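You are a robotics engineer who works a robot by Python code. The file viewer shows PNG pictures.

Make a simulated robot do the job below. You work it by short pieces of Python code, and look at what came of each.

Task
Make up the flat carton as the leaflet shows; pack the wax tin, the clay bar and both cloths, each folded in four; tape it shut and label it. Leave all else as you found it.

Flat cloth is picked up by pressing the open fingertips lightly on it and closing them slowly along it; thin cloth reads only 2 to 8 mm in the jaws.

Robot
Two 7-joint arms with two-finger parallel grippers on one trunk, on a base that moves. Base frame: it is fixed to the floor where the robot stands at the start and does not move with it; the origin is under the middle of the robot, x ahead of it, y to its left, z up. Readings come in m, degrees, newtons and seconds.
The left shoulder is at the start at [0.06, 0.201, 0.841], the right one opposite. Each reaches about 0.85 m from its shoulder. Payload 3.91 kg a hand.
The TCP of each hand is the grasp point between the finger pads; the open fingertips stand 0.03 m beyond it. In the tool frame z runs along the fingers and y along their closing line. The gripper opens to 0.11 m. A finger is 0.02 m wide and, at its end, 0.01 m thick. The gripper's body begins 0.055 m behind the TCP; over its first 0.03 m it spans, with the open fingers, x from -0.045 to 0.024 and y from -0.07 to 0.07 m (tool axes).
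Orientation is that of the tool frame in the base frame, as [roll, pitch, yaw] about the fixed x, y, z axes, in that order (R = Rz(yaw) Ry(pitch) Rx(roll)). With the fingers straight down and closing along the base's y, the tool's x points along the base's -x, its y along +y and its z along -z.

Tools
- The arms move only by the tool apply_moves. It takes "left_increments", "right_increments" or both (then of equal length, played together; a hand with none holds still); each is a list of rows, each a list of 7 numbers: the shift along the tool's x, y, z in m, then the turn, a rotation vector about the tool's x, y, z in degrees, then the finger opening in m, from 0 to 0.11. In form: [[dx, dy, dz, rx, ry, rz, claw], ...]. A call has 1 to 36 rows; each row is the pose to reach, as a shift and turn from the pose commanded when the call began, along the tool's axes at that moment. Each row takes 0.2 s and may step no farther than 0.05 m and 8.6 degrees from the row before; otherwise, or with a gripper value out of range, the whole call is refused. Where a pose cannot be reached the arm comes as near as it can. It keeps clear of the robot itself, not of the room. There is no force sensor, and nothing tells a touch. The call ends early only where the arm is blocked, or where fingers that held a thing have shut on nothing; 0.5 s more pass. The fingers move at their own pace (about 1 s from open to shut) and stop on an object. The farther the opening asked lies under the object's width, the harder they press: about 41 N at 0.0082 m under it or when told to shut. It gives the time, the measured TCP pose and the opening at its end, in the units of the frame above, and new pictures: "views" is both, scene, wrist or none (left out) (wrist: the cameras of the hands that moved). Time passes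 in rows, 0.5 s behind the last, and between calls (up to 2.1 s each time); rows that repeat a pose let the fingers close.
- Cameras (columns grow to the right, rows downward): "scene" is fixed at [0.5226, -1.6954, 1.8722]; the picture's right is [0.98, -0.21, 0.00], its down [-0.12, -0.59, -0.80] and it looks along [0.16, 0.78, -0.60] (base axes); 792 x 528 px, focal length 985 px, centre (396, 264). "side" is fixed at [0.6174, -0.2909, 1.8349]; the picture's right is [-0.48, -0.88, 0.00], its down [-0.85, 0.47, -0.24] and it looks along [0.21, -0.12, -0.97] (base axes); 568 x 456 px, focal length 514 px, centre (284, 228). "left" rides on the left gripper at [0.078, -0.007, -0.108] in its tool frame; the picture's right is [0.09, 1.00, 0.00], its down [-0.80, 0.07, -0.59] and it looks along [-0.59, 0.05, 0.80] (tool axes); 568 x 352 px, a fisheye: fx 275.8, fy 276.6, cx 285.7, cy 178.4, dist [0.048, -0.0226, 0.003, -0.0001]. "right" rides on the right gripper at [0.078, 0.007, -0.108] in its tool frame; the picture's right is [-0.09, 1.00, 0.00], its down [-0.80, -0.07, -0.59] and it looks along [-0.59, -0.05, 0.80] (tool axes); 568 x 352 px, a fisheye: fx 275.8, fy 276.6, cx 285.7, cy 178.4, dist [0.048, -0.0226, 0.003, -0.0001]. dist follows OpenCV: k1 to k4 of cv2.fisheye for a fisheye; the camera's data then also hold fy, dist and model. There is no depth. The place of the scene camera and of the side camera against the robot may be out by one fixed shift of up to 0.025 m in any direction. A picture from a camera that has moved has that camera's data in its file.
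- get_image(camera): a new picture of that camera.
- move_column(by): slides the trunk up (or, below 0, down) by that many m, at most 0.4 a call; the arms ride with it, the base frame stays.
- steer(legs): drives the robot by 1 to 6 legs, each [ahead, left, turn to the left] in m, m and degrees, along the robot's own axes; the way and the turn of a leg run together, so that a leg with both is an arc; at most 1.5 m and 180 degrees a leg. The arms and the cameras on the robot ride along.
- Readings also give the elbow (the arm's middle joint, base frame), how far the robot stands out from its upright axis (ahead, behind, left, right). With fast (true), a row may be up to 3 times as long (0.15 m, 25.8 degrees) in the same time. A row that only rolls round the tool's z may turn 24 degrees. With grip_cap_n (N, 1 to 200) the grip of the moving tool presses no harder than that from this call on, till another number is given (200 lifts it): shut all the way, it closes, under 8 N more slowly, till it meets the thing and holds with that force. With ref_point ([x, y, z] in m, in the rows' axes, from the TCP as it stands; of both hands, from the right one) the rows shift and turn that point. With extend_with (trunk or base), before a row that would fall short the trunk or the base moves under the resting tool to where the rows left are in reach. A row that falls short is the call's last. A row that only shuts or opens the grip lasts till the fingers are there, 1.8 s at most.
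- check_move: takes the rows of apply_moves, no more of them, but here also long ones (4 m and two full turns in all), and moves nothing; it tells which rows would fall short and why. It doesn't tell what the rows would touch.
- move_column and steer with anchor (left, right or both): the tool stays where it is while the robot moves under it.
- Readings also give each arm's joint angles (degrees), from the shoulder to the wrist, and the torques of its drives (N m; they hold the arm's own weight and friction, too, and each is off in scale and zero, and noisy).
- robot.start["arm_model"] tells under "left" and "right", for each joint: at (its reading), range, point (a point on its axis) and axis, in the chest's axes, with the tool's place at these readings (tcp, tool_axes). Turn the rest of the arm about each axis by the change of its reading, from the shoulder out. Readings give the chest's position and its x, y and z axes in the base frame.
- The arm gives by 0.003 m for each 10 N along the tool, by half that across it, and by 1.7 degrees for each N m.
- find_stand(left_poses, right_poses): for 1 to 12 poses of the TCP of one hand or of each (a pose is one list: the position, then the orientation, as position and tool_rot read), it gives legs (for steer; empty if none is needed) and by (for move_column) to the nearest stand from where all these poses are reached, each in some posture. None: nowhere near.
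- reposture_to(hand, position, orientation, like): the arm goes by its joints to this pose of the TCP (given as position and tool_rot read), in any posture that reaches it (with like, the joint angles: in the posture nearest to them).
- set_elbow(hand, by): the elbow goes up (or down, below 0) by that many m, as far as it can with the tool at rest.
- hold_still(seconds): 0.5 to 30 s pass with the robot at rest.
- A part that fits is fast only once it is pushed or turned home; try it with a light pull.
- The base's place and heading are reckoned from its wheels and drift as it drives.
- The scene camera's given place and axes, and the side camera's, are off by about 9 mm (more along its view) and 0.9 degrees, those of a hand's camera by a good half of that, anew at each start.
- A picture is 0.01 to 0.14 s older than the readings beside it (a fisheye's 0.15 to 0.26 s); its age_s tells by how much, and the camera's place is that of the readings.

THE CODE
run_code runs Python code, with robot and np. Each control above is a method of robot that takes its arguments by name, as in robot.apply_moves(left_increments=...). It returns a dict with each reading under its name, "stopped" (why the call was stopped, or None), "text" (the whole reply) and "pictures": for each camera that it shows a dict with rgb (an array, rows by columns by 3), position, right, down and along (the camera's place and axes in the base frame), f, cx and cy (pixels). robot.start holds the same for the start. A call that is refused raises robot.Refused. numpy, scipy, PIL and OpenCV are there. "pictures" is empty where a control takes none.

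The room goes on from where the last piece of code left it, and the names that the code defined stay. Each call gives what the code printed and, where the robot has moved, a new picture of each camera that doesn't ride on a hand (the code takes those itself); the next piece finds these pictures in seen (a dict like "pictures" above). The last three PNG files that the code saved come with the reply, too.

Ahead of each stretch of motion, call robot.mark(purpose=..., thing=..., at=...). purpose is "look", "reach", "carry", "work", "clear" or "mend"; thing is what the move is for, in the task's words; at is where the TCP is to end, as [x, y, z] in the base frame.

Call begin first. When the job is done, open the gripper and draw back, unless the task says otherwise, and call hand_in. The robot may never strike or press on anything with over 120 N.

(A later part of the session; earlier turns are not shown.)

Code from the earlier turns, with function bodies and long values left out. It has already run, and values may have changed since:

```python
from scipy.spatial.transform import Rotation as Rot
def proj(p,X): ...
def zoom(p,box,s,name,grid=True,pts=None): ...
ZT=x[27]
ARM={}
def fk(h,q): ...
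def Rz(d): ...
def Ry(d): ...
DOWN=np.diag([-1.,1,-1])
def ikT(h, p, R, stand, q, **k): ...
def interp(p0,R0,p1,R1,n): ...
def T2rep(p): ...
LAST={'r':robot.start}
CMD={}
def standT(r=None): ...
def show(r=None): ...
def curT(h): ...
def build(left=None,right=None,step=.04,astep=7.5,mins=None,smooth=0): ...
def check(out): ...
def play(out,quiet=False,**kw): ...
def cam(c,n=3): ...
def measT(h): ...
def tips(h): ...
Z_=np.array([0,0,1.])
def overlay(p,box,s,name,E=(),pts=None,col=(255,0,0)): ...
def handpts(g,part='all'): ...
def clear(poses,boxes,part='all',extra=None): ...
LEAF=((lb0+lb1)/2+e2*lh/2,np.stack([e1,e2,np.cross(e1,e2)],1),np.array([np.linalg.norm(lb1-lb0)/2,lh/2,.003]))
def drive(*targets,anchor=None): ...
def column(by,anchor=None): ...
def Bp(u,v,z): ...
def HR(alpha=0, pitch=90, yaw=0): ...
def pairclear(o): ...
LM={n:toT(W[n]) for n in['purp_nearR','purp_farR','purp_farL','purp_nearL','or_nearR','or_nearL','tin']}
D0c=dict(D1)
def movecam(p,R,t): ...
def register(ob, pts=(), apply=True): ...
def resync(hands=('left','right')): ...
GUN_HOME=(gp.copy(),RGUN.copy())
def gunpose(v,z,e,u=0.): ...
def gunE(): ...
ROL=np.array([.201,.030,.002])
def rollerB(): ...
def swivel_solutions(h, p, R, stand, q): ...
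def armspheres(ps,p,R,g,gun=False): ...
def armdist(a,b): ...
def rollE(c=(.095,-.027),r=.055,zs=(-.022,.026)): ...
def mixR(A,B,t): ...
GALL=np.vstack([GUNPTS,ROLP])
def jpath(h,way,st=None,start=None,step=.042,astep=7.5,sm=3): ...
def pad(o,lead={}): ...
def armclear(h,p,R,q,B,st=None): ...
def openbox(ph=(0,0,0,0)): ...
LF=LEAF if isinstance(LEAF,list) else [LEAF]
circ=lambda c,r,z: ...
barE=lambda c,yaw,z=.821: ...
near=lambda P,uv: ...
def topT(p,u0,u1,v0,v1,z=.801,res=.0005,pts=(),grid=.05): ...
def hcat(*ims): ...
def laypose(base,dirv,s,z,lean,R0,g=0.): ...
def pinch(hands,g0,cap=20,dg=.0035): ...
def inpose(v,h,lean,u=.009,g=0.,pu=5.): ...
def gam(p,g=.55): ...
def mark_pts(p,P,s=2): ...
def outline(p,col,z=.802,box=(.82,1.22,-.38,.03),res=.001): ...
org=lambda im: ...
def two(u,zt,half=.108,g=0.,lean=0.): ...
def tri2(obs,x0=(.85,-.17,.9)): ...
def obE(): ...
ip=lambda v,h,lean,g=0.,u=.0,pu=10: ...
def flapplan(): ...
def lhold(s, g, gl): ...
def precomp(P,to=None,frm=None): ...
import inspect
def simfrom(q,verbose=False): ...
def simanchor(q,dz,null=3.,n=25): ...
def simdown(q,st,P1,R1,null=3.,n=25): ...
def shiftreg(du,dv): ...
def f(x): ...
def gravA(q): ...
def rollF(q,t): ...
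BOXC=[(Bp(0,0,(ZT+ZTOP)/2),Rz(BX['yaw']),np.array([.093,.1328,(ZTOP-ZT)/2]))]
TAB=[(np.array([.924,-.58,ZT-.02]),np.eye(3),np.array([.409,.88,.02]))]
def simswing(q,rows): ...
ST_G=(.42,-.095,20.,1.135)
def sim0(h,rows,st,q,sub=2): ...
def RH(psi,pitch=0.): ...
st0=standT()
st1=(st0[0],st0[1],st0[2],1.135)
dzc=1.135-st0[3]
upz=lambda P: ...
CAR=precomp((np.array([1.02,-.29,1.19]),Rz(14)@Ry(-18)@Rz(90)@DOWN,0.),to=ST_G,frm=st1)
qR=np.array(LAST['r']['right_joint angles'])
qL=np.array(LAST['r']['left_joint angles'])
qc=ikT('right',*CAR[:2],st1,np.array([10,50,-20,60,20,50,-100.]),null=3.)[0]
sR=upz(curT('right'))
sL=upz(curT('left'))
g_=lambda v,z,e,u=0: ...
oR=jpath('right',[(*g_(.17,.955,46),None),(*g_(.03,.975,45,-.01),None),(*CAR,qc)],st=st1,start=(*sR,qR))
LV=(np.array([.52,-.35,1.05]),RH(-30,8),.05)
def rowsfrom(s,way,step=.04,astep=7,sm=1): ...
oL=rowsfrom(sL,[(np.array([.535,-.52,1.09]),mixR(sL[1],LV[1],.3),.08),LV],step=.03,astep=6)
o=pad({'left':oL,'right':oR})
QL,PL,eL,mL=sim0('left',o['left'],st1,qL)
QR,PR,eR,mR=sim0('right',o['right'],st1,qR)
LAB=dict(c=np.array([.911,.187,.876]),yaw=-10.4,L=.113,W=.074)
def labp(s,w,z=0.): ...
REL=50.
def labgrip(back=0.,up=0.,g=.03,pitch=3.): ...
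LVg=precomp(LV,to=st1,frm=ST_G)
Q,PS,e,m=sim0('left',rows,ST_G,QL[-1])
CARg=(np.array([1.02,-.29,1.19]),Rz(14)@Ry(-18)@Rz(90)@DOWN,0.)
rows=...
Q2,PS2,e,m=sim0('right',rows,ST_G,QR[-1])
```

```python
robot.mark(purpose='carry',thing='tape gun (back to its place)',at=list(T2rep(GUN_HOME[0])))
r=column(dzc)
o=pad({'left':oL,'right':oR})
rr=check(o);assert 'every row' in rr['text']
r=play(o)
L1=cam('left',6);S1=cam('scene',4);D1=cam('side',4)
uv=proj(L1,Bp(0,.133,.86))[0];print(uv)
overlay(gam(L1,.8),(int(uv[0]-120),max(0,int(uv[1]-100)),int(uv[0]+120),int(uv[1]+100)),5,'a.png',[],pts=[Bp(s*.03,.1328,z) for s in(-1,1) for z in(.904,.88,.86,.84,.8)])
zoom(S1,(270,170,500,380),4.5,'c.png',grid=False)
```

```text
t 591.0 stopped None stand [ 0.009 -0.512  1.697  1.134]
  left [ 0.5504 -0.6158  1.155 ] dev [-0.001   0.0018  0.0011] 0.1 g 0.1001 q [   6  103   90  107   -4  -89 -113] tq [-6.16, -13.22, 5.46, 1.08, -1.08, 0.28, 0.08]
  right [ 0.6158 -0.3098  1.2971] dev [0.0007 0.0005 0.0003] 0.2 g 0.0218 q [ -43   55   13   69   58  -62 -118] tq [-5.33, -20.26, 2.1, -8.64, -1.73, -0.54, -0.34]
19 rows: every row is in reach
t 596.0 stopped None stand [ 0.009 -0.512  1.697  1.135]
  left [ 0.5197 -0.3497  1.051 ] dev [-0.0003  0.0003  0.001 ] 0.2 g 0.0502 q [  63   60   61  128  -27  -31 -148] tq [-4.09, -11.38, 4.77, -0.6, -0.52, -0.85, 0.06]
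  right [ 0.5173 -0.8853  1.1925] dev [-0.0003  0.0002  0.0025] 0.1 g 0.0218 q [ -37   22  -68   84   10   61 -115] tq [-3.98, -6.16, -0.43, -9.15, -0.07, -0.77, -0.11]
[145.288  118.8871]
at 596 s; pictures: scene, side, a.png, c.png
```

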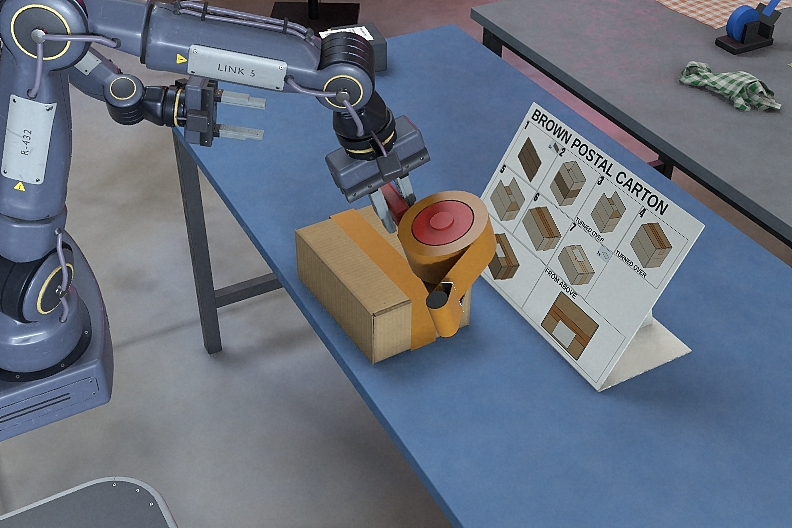

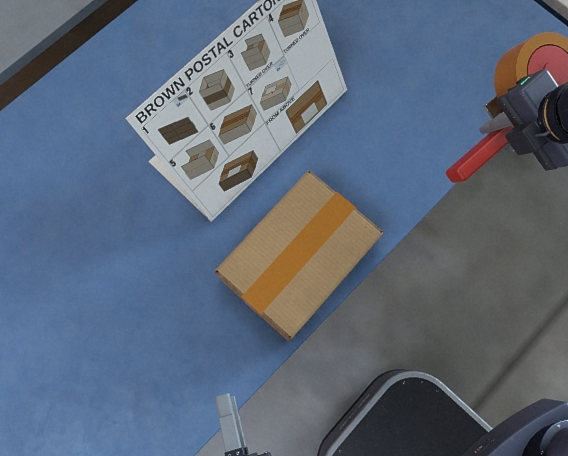

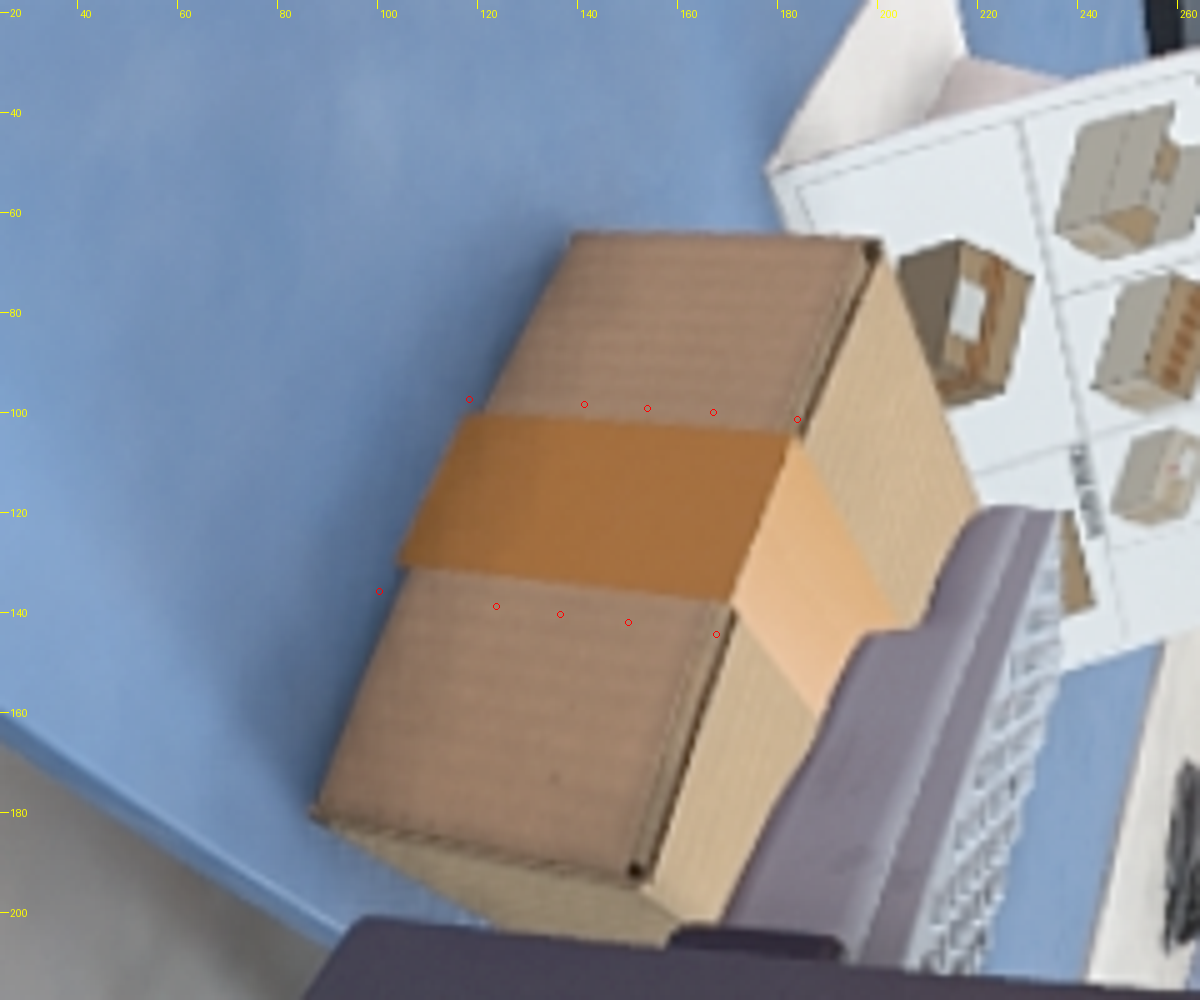

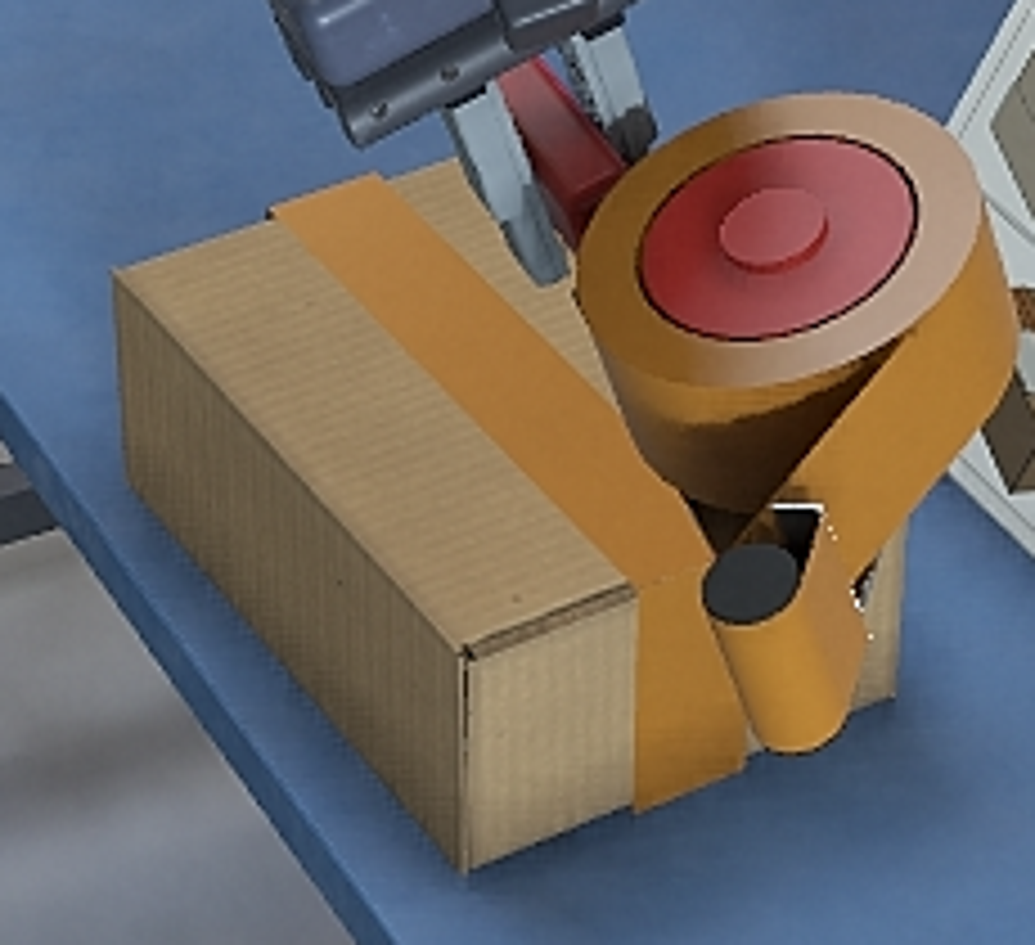

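```python
print('gun low',(measT('right')[0]+GALL@measT('right')[1].T)[:,2].min())
robot.mark(purpose='carry',thing='tape gun (back to its place)',at=list(T2rep(GUN_HOME[0])))
r=drive((.16,-.15,18),(.42,-.095,20));resync()
S1=cam('scene',4);D1=cam('side',4);L1=cam('left',4);Rr=cam('right',2)
LC=[labp(0,0),labp(0,.074),labp(.113,.074),labp(.113,0)];LE=[(LC[i],LC[(i+1)%4]) for i in range(4)]
overlay(gam(L1,.8),(0,0,568,352),2,'a.png',LE,pts=[LM['tab_nearL'],LM['tab_farL']])
overlay(D1,(0,0,284,300),3.4,'b.png',gunE()+rollE(),pts=tips('right'))
overlay(S1,(240,0,620,220),3,'c.png',gunE()+rollE()+LE,pts=np.vstack([tips('right'),tips('left')]))
```

```text
gun low 1.1521913818876943
t 600.3 stopped None stand [ 0.409 -0.1   18.697  1.135]
  left [0.8502 0.206  1.0511] dev [0.0003 0.0012 0.0011] 0.2 g 0.0502 q [  63   61   61  128  -27  -31 -148] tq [-3.78, -11.06, 5.15, -0.03, -0.57, -0.75, 0.09]
  right [ 1.0062 -0.3066  1.1918] dev [0.0011 0.0011 0.0018] 0.1 g 0.0218 q [ -37   22  -68   84   10   61 -115] tq [-4.07, -6.64, -0.56, -9.11, -0.15, -0.71, -0.09]
at 600 s; pictures: scene, side, a.png, b.png, c.png
```

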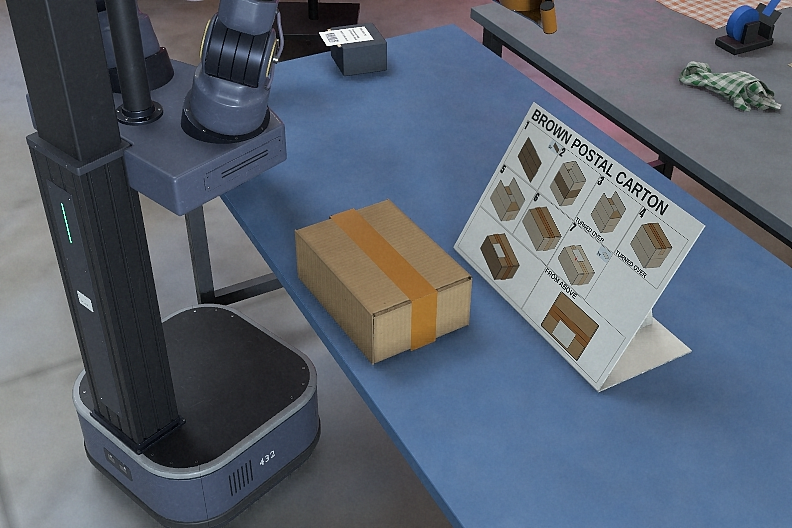

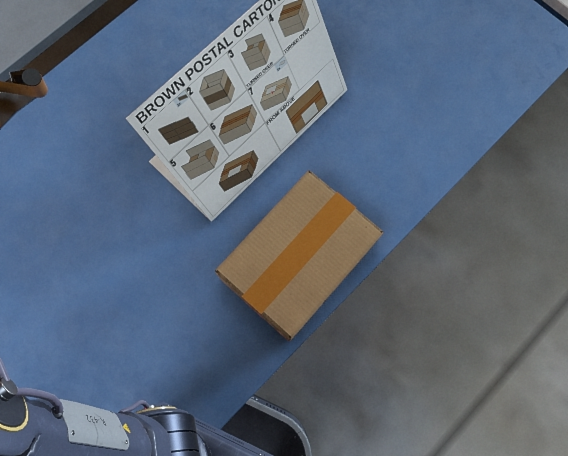

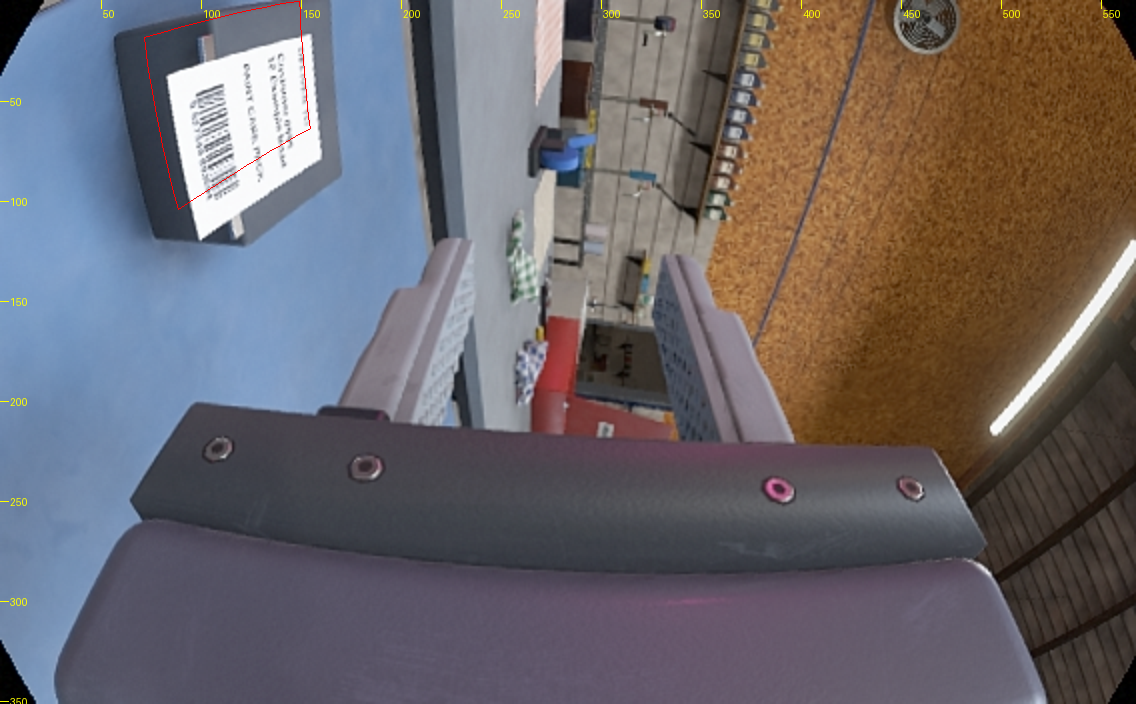

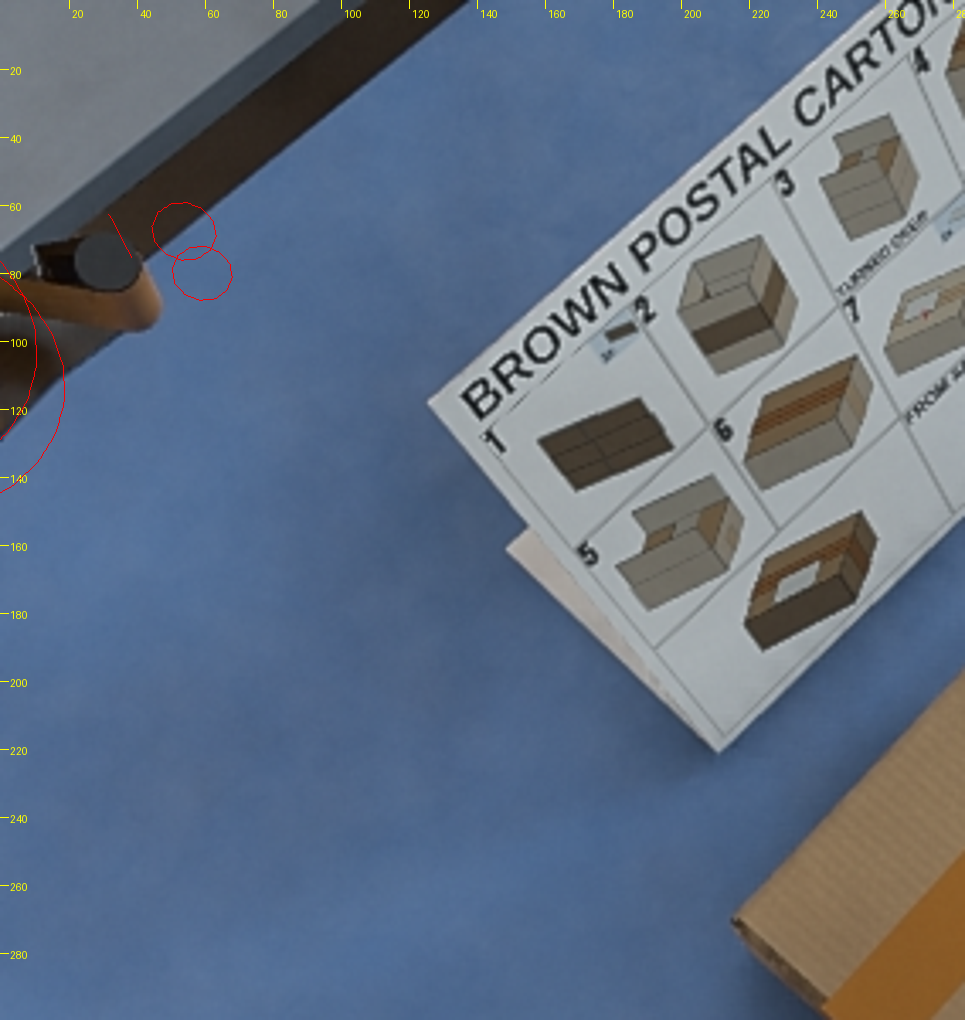

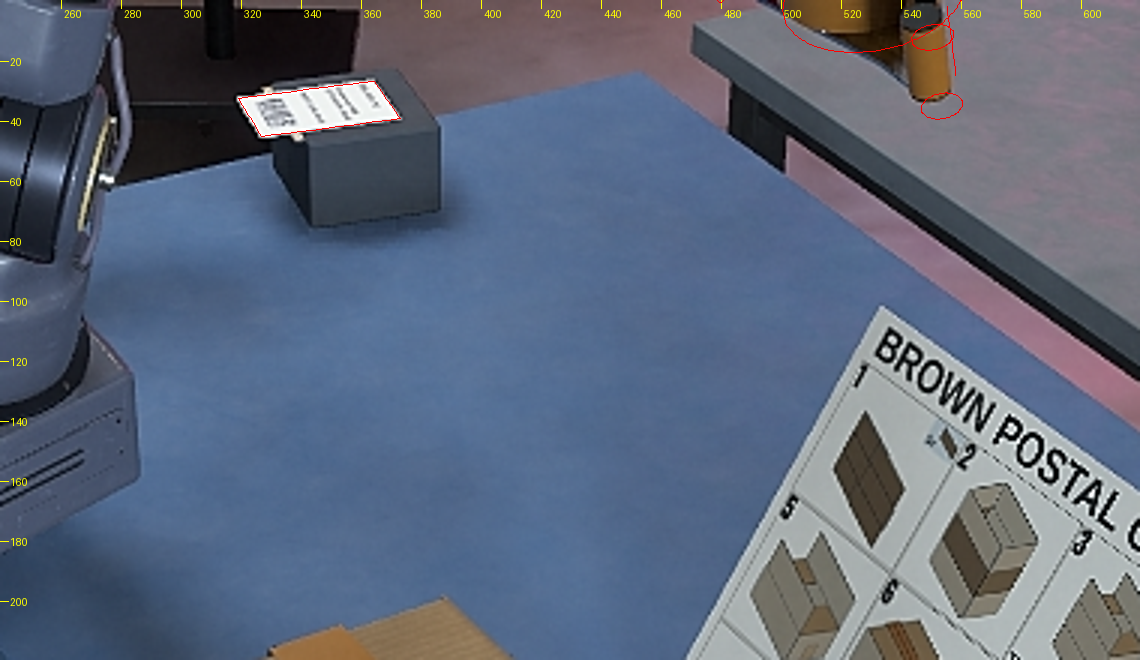

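```python
p,R,g=measT('right')
LC0=[np.array(x) for x in[(0.911,0.187,.876),(0.923,0.261,.876),(1.035,0.239,.876),(1.023,0.168,.876)]]
ob=[(L1,LC0[0],(99.5,119)),(L1,LC0[1],(82.5,37)),(L1,LC0[2],(154.5,16.5)),(L1,LC0[3],(159.5,78.5))]
Rg,tg=register(ob,pts=[(D1,p+R@(ROL+[0,0,-.026]),(31,76.5)),(S1,p+R@(ROL+[0,0,.025]),(549,29))])
L1=movecam(L1,Rg,tg);resync();show()
overlay(gam(L1,.8),(40,0,200,140),7,'a.png',LE)
overlay(D1,(0,30,120,150),7,'b.png',gunE()+rollE())
CMD['right'][2]=0.
rows=build(right=[(np.array([1.095,-.385,1.03]),Rz(9.3)@Ry(-5)@Rz(90)@DOWN,0.),(GUN_HOME[0]+Z_*.06,GUN_HOME[1],0.),(GUN_HOME[0]+Z_*.02,GUN_HOME[1],0.)],step=[.04,.035,.02],smooth=2)
print(LEAF);print(clear(rows['right'],LF,extra=GALL),clear([(p,R,.022) for p,R,g in rows['right']],LF))
Q2,PS2,e,m=sim0('right',rows['right'],standT(),LAST['r']['right_joint angles']);print(e,m,Q2[-1].round(0),armclear('right',*GUN_HOME,Q2[-1],LF+TAB));rr=check(rows)
```

```text
drift [0.0002 0.0221] 1.3673837972545857 [ 1.8  1.4  1.4  2.1  1.4  3.2  1.7  0.1  5.  -4.5  1.1 -1.   0.8]
t 600.3 stopped None stand [ 0.41  -0.09  20.064  1.135]
  left [0.8431 0.2266 1.0511] dev [-0.0009  0.      0.0008] 0.0 g 0.0502 q [  63   61   61  128  -27  -31 -148] tq [-3.78, -11.06, 5.15, -0.03, -0.57, -0.75, 0.09]
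  right [ 1.0113 -0.2822  1.1918] dev [-0.0009  0.      0.0008] 0.0 g 0.0218 q [ -37   22  -68   84   10   61 -115] tq [-4.07, -6.64, -0.56, -9.11, -0.15, -0.71, -0.09]
(array([ 0.894 , -0.7618,  0.931 ]), array([[ 0.0611,  0.5065, -0.8601],
       [-0.9981,  0.0301, -0.0532],
       [-0.0011,  0.8617,  0.5074]]), array([0.2113, 0.1505, 0.003 ]))
[0.125 0.11  0.103 0.105 0.114 0.126 0.138 0.147 0.161 0.175 0.189 0.201 0.212] [0.238 0.213 0.19  0.171 0.156 0.142 0.133 0.124 0.116 0.115 0.121 0.13  0.139]
0.0001891572367112997 37.73627242139443 [  25.   72.  -47.   40.   32.   65. -128.] 0.10224269664128371
13 rows: every row is in reach
at 600 s; pictures: scene, side, a.png, b.png
```

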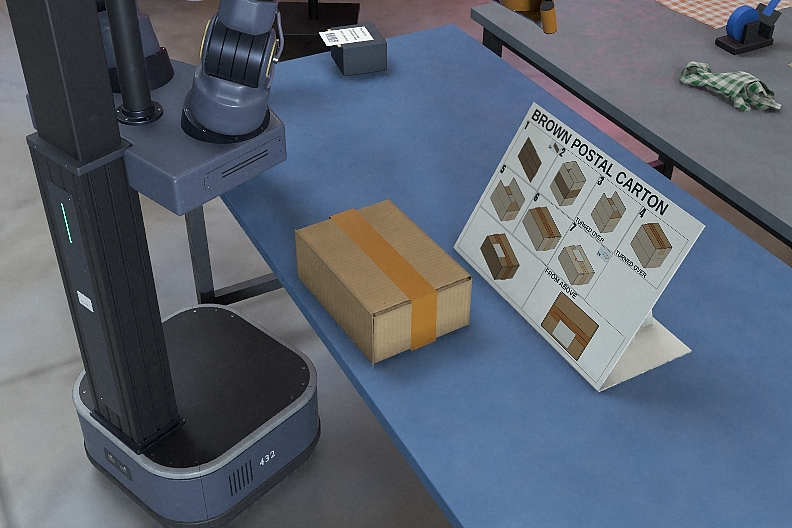

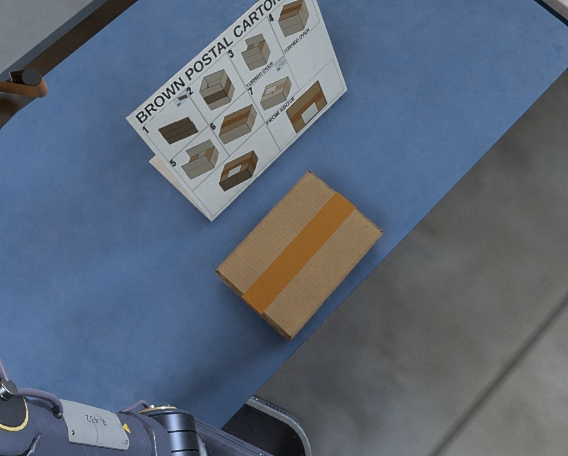

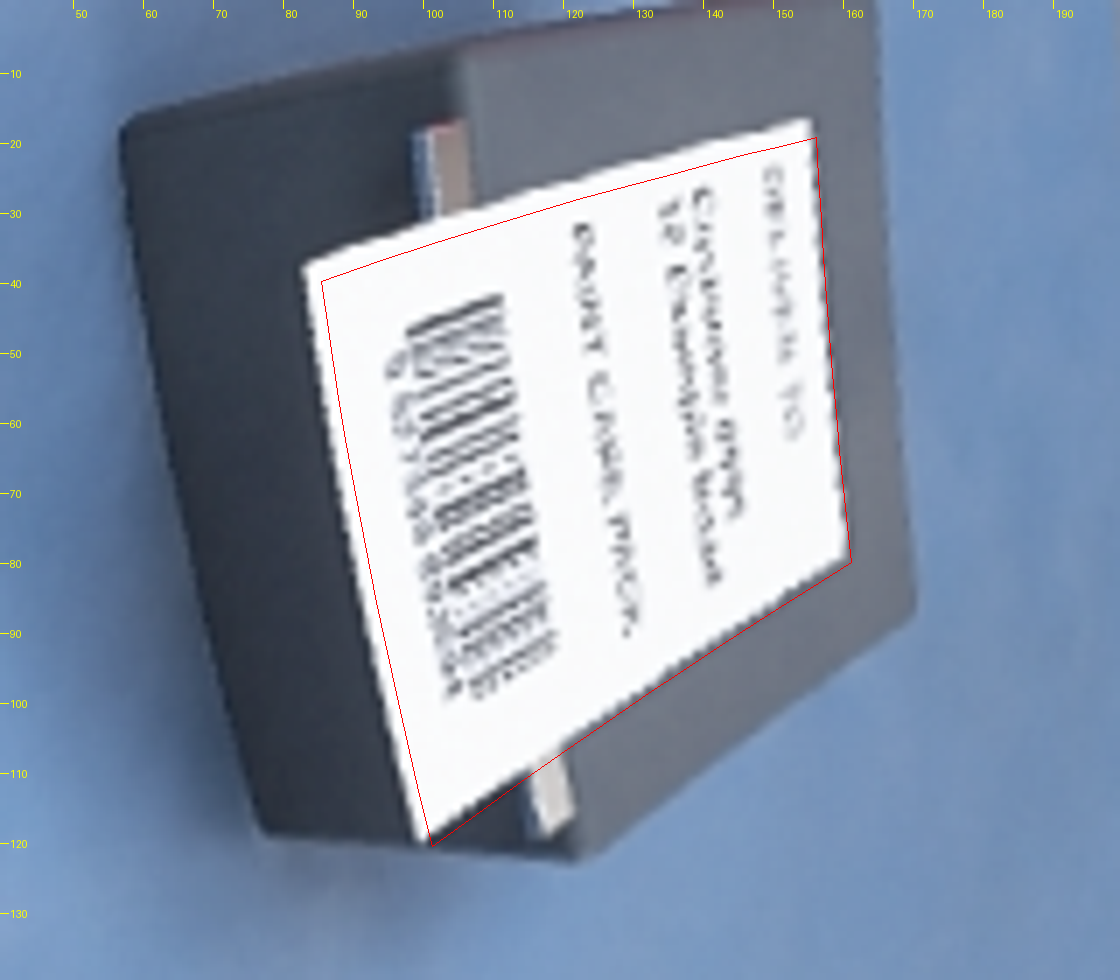

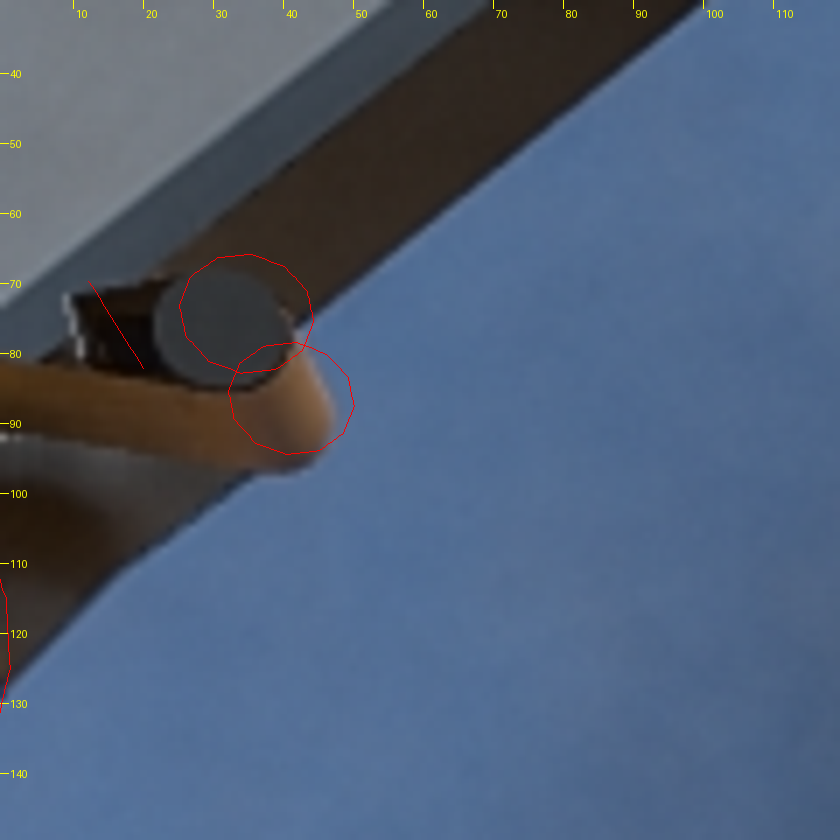

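```python
o=build(right=[(np.array([1.095,-.385,1.03]),Rz(9.3)@Ry(-5)@Rz(90)@DOWN,0.),(GUN_HOME[0]+Z_*.06,GUN_HOME[1],0.),(GUN_HOME[0]+Z_*.012,GUN_HOME[1],0.),(GUN_HOME[0]-Z_*.001,GUN_HOME[1],0.)],step=[.04,.035,.018,.005],smooth=2)
rr=check(o);assert 'every row' in rr['text']
r=play(o)
D1=cam('side',4);Rr=cam('right',3)
zoom(D1,(0,40,200,240),5,'a.png');zoom(D0c,(0,40,200,240),5,'b.png');zoom(gam(Rr,.8),(0,0,568,352),2,'c.png',grid=False)
```

```text
17 rows: every row is in reach
t 604.2 stopped None stand [ 0.41  -0.09  20.064  1.135]
  left [0.8427 0.226  1.0512] dev [-0.0013 -0.0005  0.0009] 0.0 g 0.0502 q [  63   61   61  128  -27  -31 -148] tq [-3.79, -11.49, 5.32, -0.19, -0.53, -0.7, 0.12]
  right [ 1.1084 -0.4463  0.8318] dev [-0.0017  0.0006  0.0009] 0.3 g 0.0218 q [  25   72  -47   42   32   62 -130] tq [-5.63, -22.52, -2.77, -6.88, -0.19, -0.18, 0.01]
at 604 s; pictures: scene, side, a.png, b.png, c.png
```

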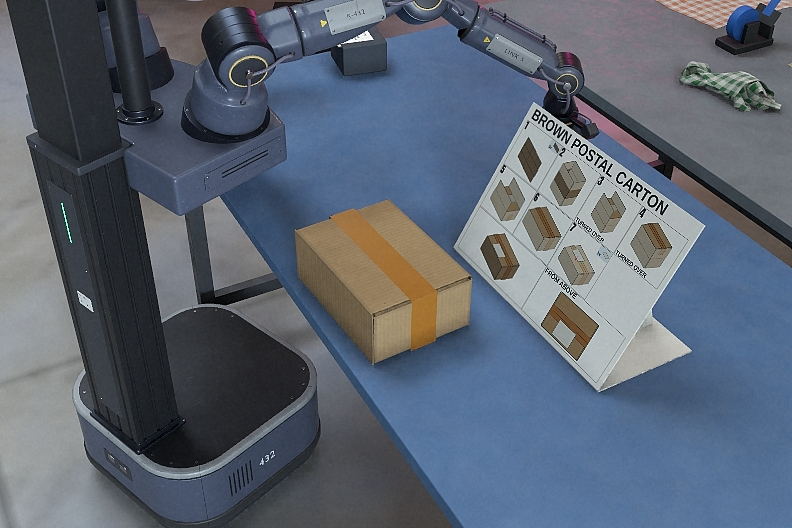

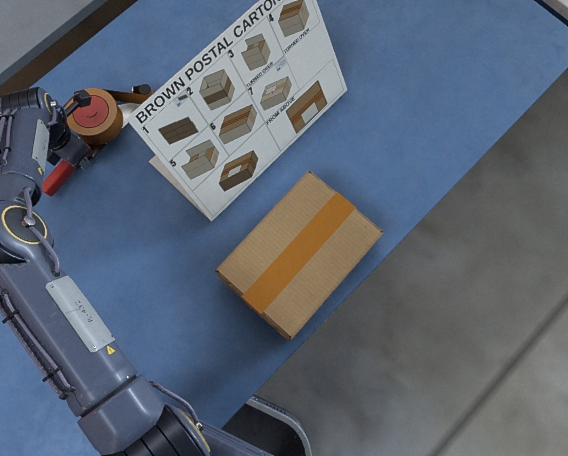

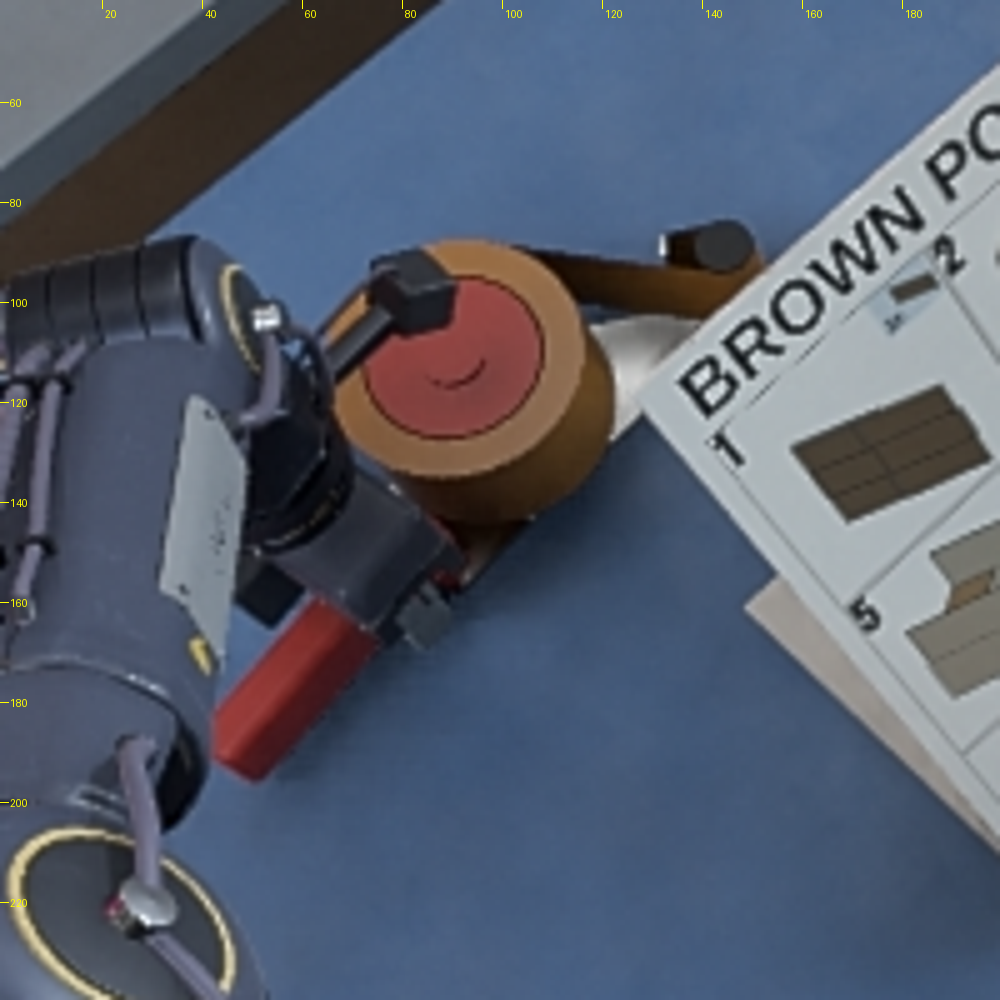

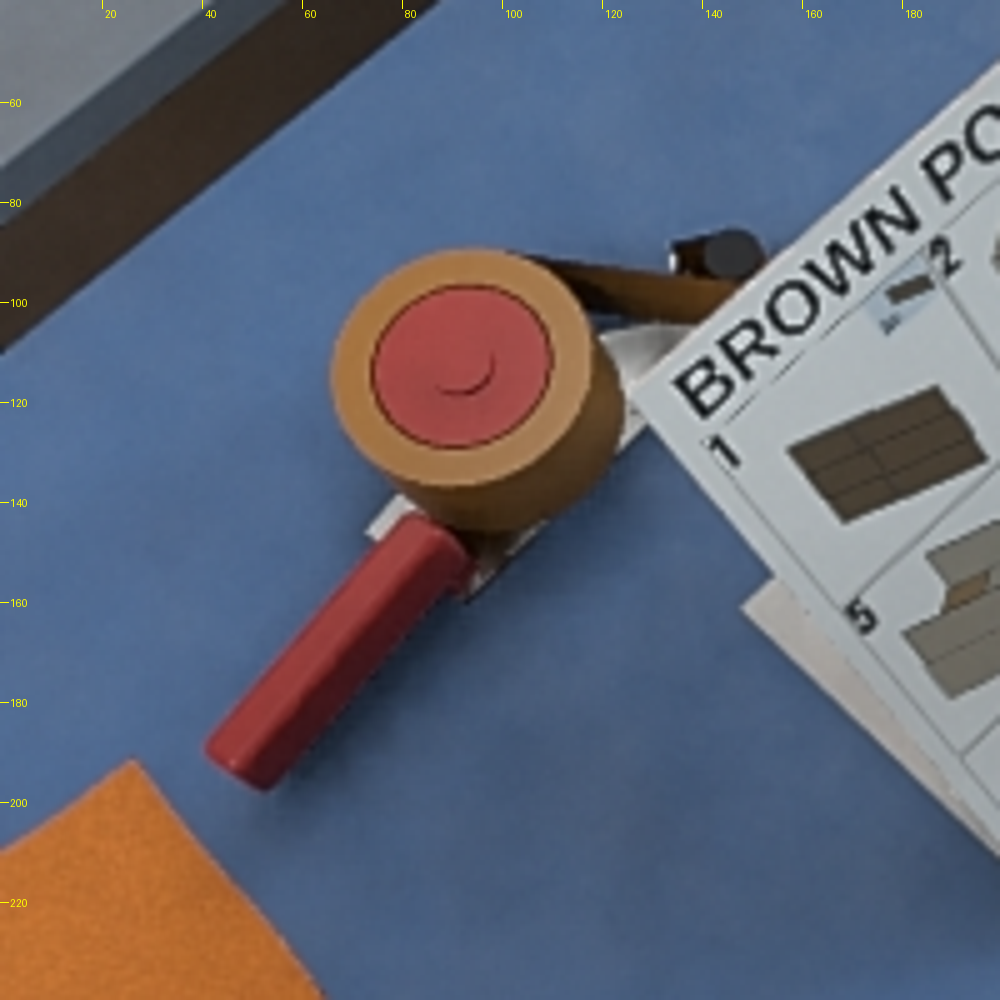

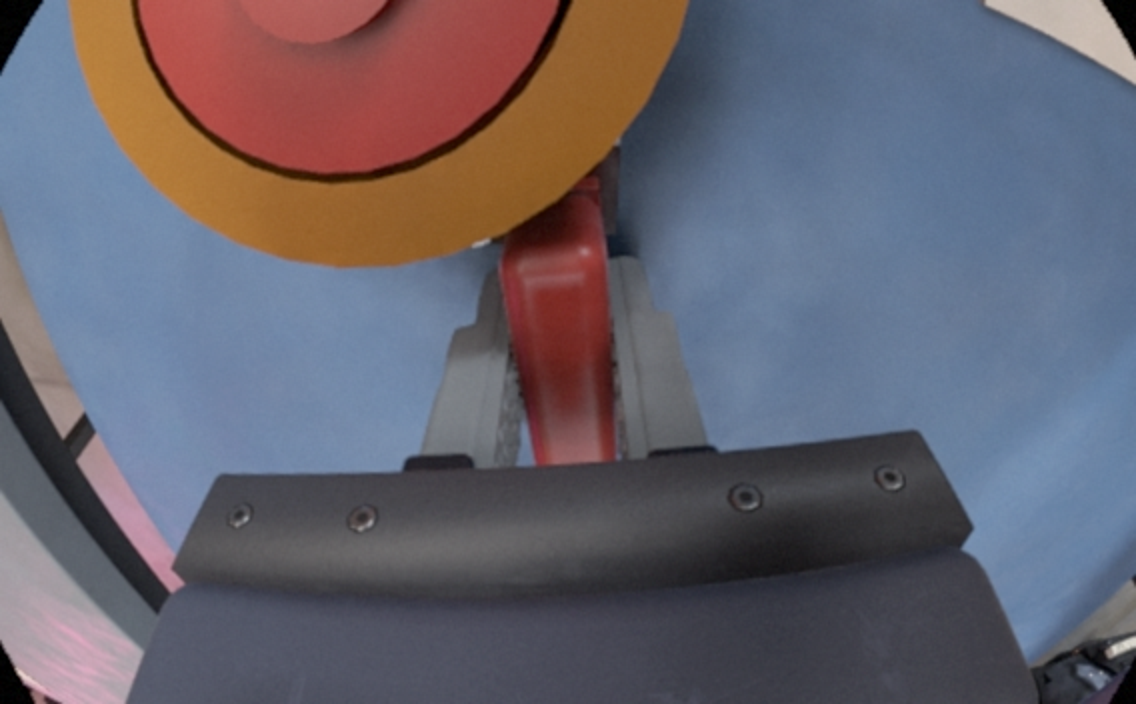

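```python
import cv2
Hh=cv2.getPerspectiveTransform(np.float32([(608,548),(833,753),(702,960),(488,750)]),np.float32([(.1328,.0925),(-.1328,.0925),(-.1328,-.0925),(.1328,-.0925)]))
print(cv2.perspectiveTransform(np.float32([[(602,722),(695,808),(645,890),(553,797)]]),Hh).round(4))
qL=np.array(LAST['r']['left_joint angles']);st0=standT()
for REL in(40,50):
  for stl in[(.30,-.12,20),(.26,-.13,20),(.28,-.10,28),(.25,-.12,28),(.24,-.16,30)]:
    s1=(*stl,1.135);P0=precomp(curT('left'),to=st0,frm=s1)
    rows=rowsfrom(P0,[labgrip(.075,.05,pitch=10),labgrip(.05),labgrip()])
    Q,PS,e,m=sim0('left',rows,s1,qL);print(REL,stl,len(rows),'e %.4f m %.0f'%(e,m),Q[-1].round(0),PS[-1][3].round(2),round(armclear('left',*labgrip()[:2],Q[-1],TAB,s1),3))
```

```text
[[[ 0.0546 -0.0117]
  [-0.0572 -0.0103]
  [-0.0579 -0.0845]
  [ 0.0575 -0.0827]]]
40 (0.3, -0.12, 20) 10 e 0.0000 m 11 [  22.  100.   44.   78.  -16.  -77. -151.] [0.54 0.29 1.04] 0.031
40 (0.26, -0.13, 20) 10 e 0.0000 m 12 [  18.  101.   45.   67.  -15.  -70. -150.] [0.52 0.26 1.04] 0.031
40 (0.28, -0.1, 28) 10 e 0.0000 m 10 [   8.  106.   45.   64.  -14.  -71. -151.] [0.52 0.27 1.04] 0.031
40 (0.25, -0.12, 28) 11 e 0.0000 m 10 [   5.  106.   46.   55.  -13.  -63. -150.] [0.49 0.23 1.04] 0.031
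40 (0.24, -0.16, 30) 11 e 0.0000 m 11 [   4.  107.   46.   48.  -15.  -56. -148.] [0.47 0.2  1.04] 0.031
50 (0.3, -0.12, 20) 12 e 0.0000 m 11 [  16.  103.   45.   71.   -9.  -85. -152.] [0.56 0.26 1.03] 0.031
50 (0.26, -0.13, 20) 12 e 0.0000 m 11 [  12.  104.   46.   60.   -8.  -78. -152.] [0.53 0.22 1.04] 0.031
50 (0.28, -0.1, 28) 11 e 0.0000 m 9 [   1.  109.   48.   56.   -7.  -78. -153.] [0.53 0.23 1.03] 0.031
50 (0.25, -0.12, 28) 11 e 0.0000 m 8 [  -2.  110.   48.   46.   -6.  -70. -152.] [0.51 0.19 1.03] 0.031
50 (0.24, -0.16, 30) 11 e 0.0000 m 8 [  -3.  110.   48.   38.   -7.  -62. -151.] [0.49 0.15 1.03] 0.031
at 604 s; pictures: none, as the robot has not moved
```

```python
robot.mark(purpose='clear',thing='tape gun',at=list(T2rep(GUN_HOME[0]+Z_*.1)))
p,R,_=curT('right');st0=standT()
CR=(np.array([st0[0],st0[1],0])+Rz(st0[2])@np.array([.53,-.25,1.06]),Rz(st0[2])@Rz(90)@DOWN,.036)
CMD['right'][2]=.022
o=build(right=[(p,R,.05)],mins=[1]);o['right']=[(p,R,.05)]
play(o,quiet=True)
o=build(right=[(p+Z_*.055,R,.05),(np.array([1.09,-.39,.98]),R,.045),CR],step=[.022,.04,.04],smooth=1)
print(clear(o['right'],LF).min());rr=check(o);assert 'every row' in rr['text']
play(o)
robot.mark(purpose='reach',thing='label',at=list(T2rep(labgrip()[0])))
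r=drive((.28,-.125,20));resync()
S1=cam('scene',4);D1=cam('side',4);L1=cam('left',6)
overlay(gam(L1,.8),(60,0,260,160),5.5,'a.png',LE)
zoom(D1,(0,40,200,240),4,'b.png')
overlay(S1,(200,0,480,160),4,'c.png',LE,pts=np.vstack([tips('right'),tips('left')]))
```

```text
0.119
13 rows: every row is in reach
t 609.1 stopped None stand [ 0.41  -0.09  20.064  1.135]
  left [0.8423 0.2271 1.0512] dev [-0.0017  0.0006  0.0009] 0.1 g 0.0502 q [  63   61   61  128  -27  -31 -148] tq [-3.83, -11.27, 5.08, -0.12, -0.58, -0.73, 0.09]
  right [ 0.9911 -0.1432  1.0611] dev [-0.002  -0.0001  0.0011] 0.2 g 0.0359 q [ -34   45  -58   84   19   64 -110] tq [-4.35, -11.76, -1.71, -6.58, -0.03, -0.05, -0.05]
t 610.8 stopped None stand [ 0.282 -0.121 19.964  1.135]
  left [0.7139 0.1906 1.0515] dev [-0.0033 -0.0037  0.0012] 0.1 g 0.0502 q [  63   61   61  128  -27  -31 -148] tq [-4.03, -10.89, 5.0, -0.47, -0.58, -0.72, 0.08]
  right [ 0.8617 -0.1798  1.0613] dev [-0.0039 -0.0041  0.0013] 0.3 g 0.0359 q [ -34   45  -58   84   19   64 -110] tq [-4.47, -11.67, -2.06, -6.67, -0.01, 0.04, 0.0]
at 611 s; pictures: scene, side, a.png, b.png, c.png
```

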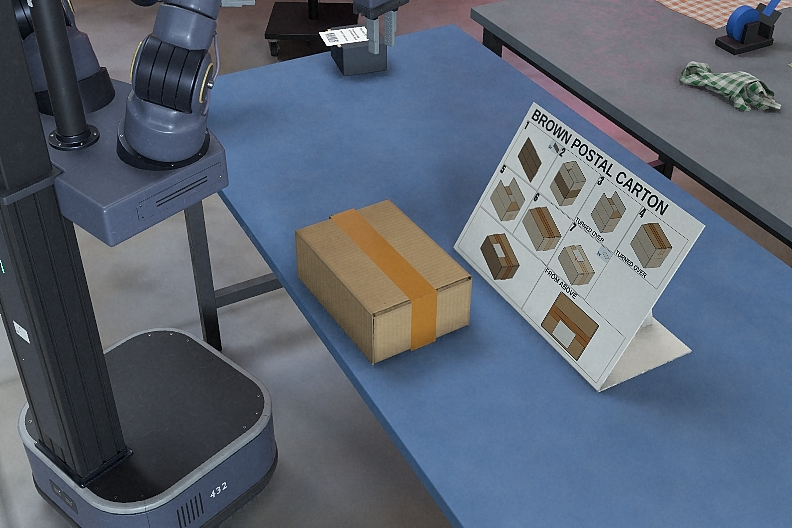

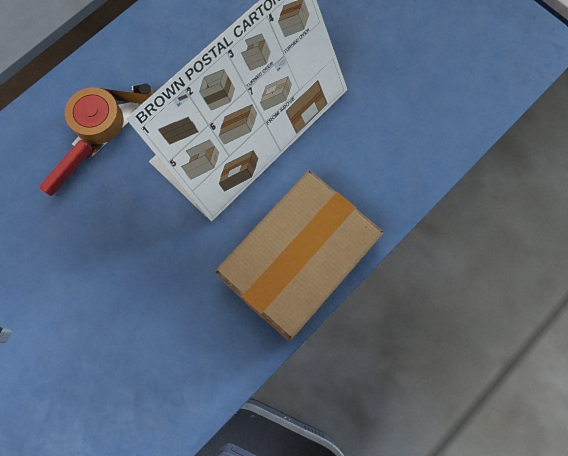

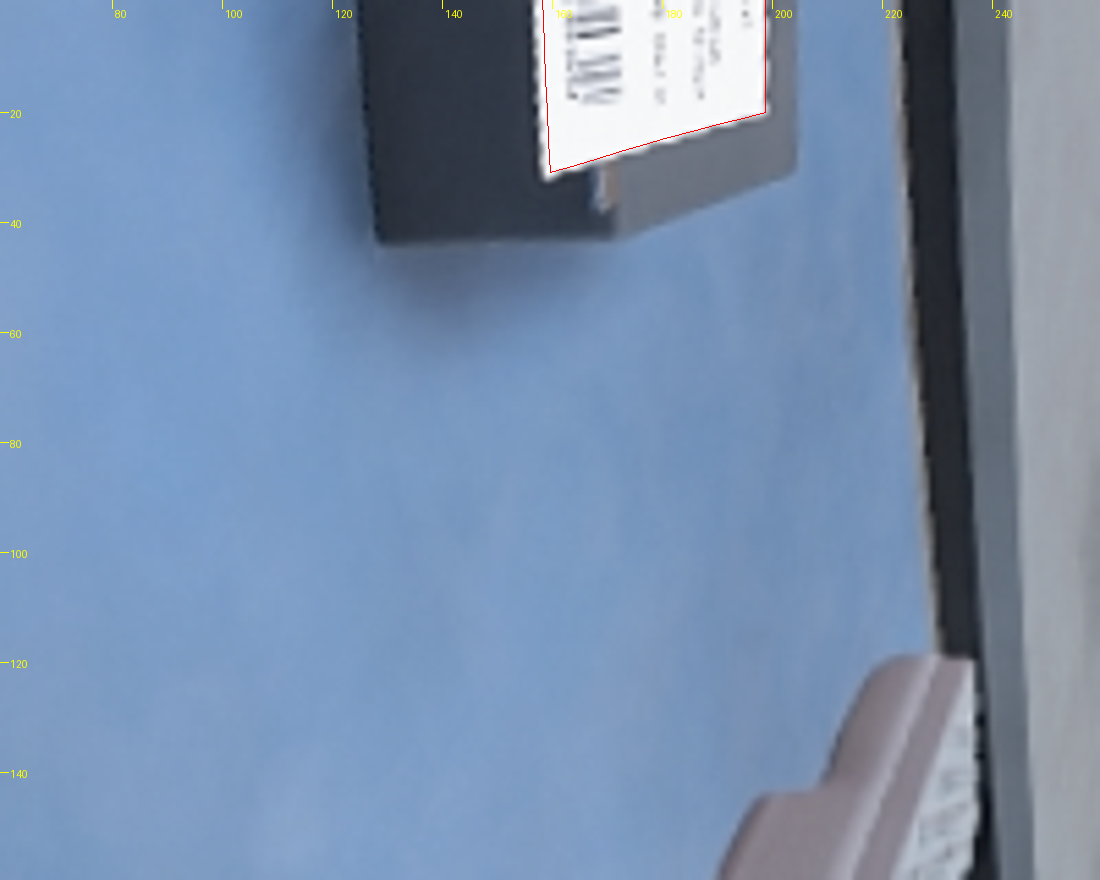

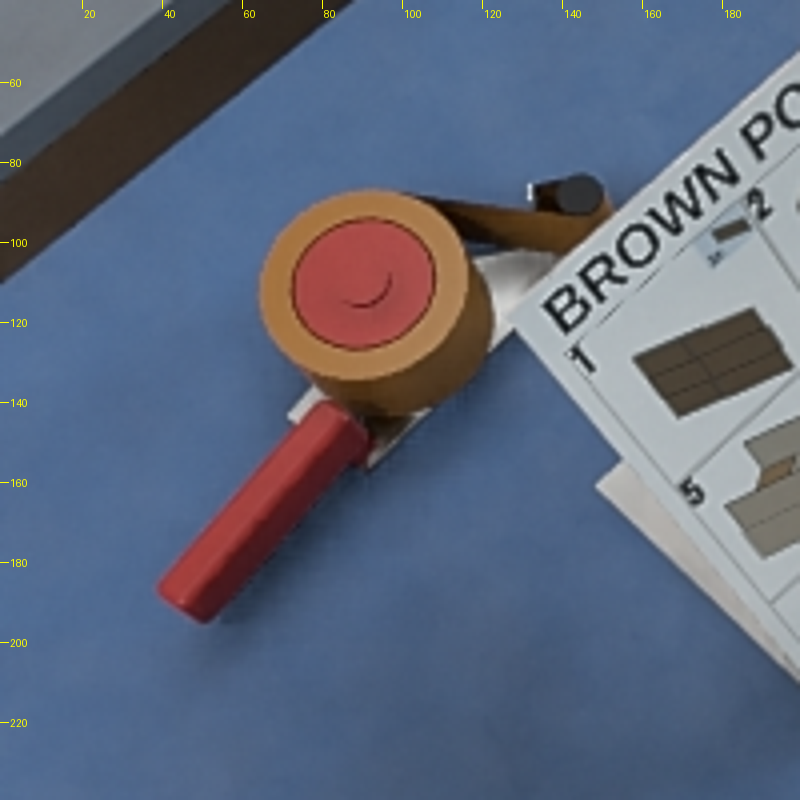

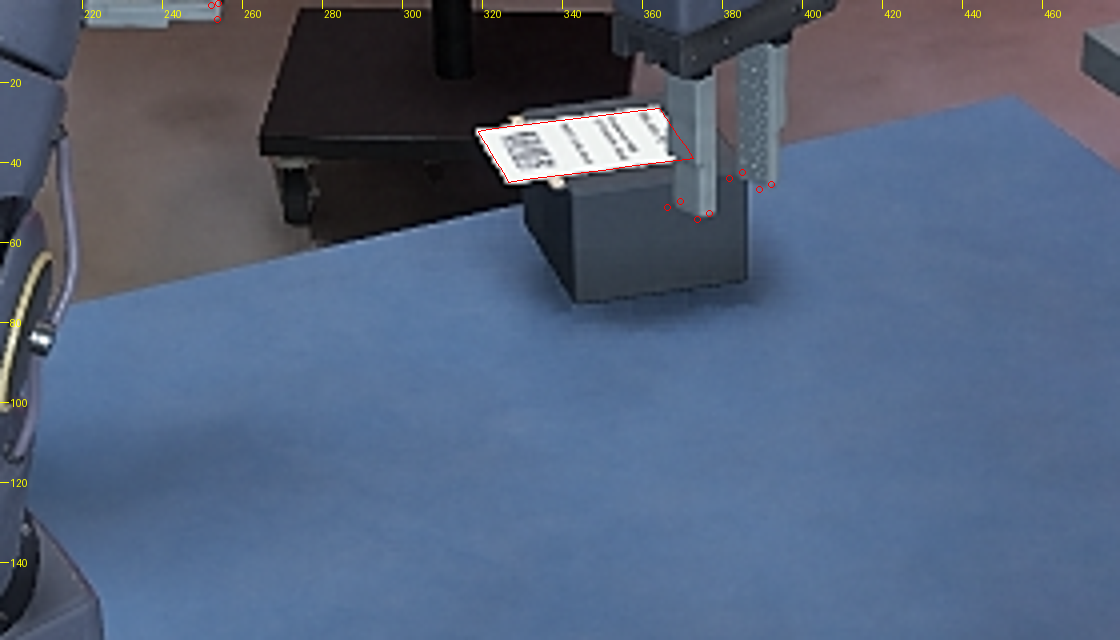

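```python
REL=50.;L1a=L1
o=build(left=[labgrip(.085,.075,g=.04,pitch=10),labgrip(.055,.02,g=.034,pitch=6)],step=[.035,.02],astep=6,smooth=2)
DISP=[(labp(.03+.055,.037,0)*[1,1,0]+Z_*(ZT+.0385),Rz(LAB['yaw']),np.array([.055,.06,.0385]))]
print(clear(o['left'],DISP).min(),clear(o['left'],TAB).min(),pairclear(o).min())
Q,PS,e,m=sim0('left',o['left'],standT(),LAST['r']['left_joint angles']);print(e,m,Q[-1].round(0))
rr=check(o);assert 'every row' in rr['text']
r=play(o)
L1=cam('left',6);S1=cam('scene',4)
overlay(gam(L1,.8),(130,0,400,230),4.4,'a.png',LE)
overlay(S1,(230,0,410,120),6,'c.png',LE,pts=tips('left'))
```

```text
0.042 0.042 0.196
0.00018720934315607965 10.364049448347515 [  15.   99.   47.   81.   -3.  -92. -155.]
13 rows: every row is in reach
t 613.8 stopped None stand [ 0.282 -0.121 19.964  1.135]
  left [0.8672 0.151  0.9054] dev [-0.0003 -0.0005  0.0005] 0.3 g 0.0341 q [   9   93   37   83    7  -93 -146] tq [-6.95, -14.74, 4.22, -0.78, -1.09, -0.73, 0.11]
  right [ 0.8628 -0.1806  1.0608] dev [ 0.0002 -0.0008  0.0003] 0.1 g 0.0359 q [ -35   45  -58   84   19   64 -110] tq [-4.98, -12.19, -1.98, -6.12, -0.07, 0.03, 0.0]
at 614 s; pictures: scene, side, a.png, c.png
```

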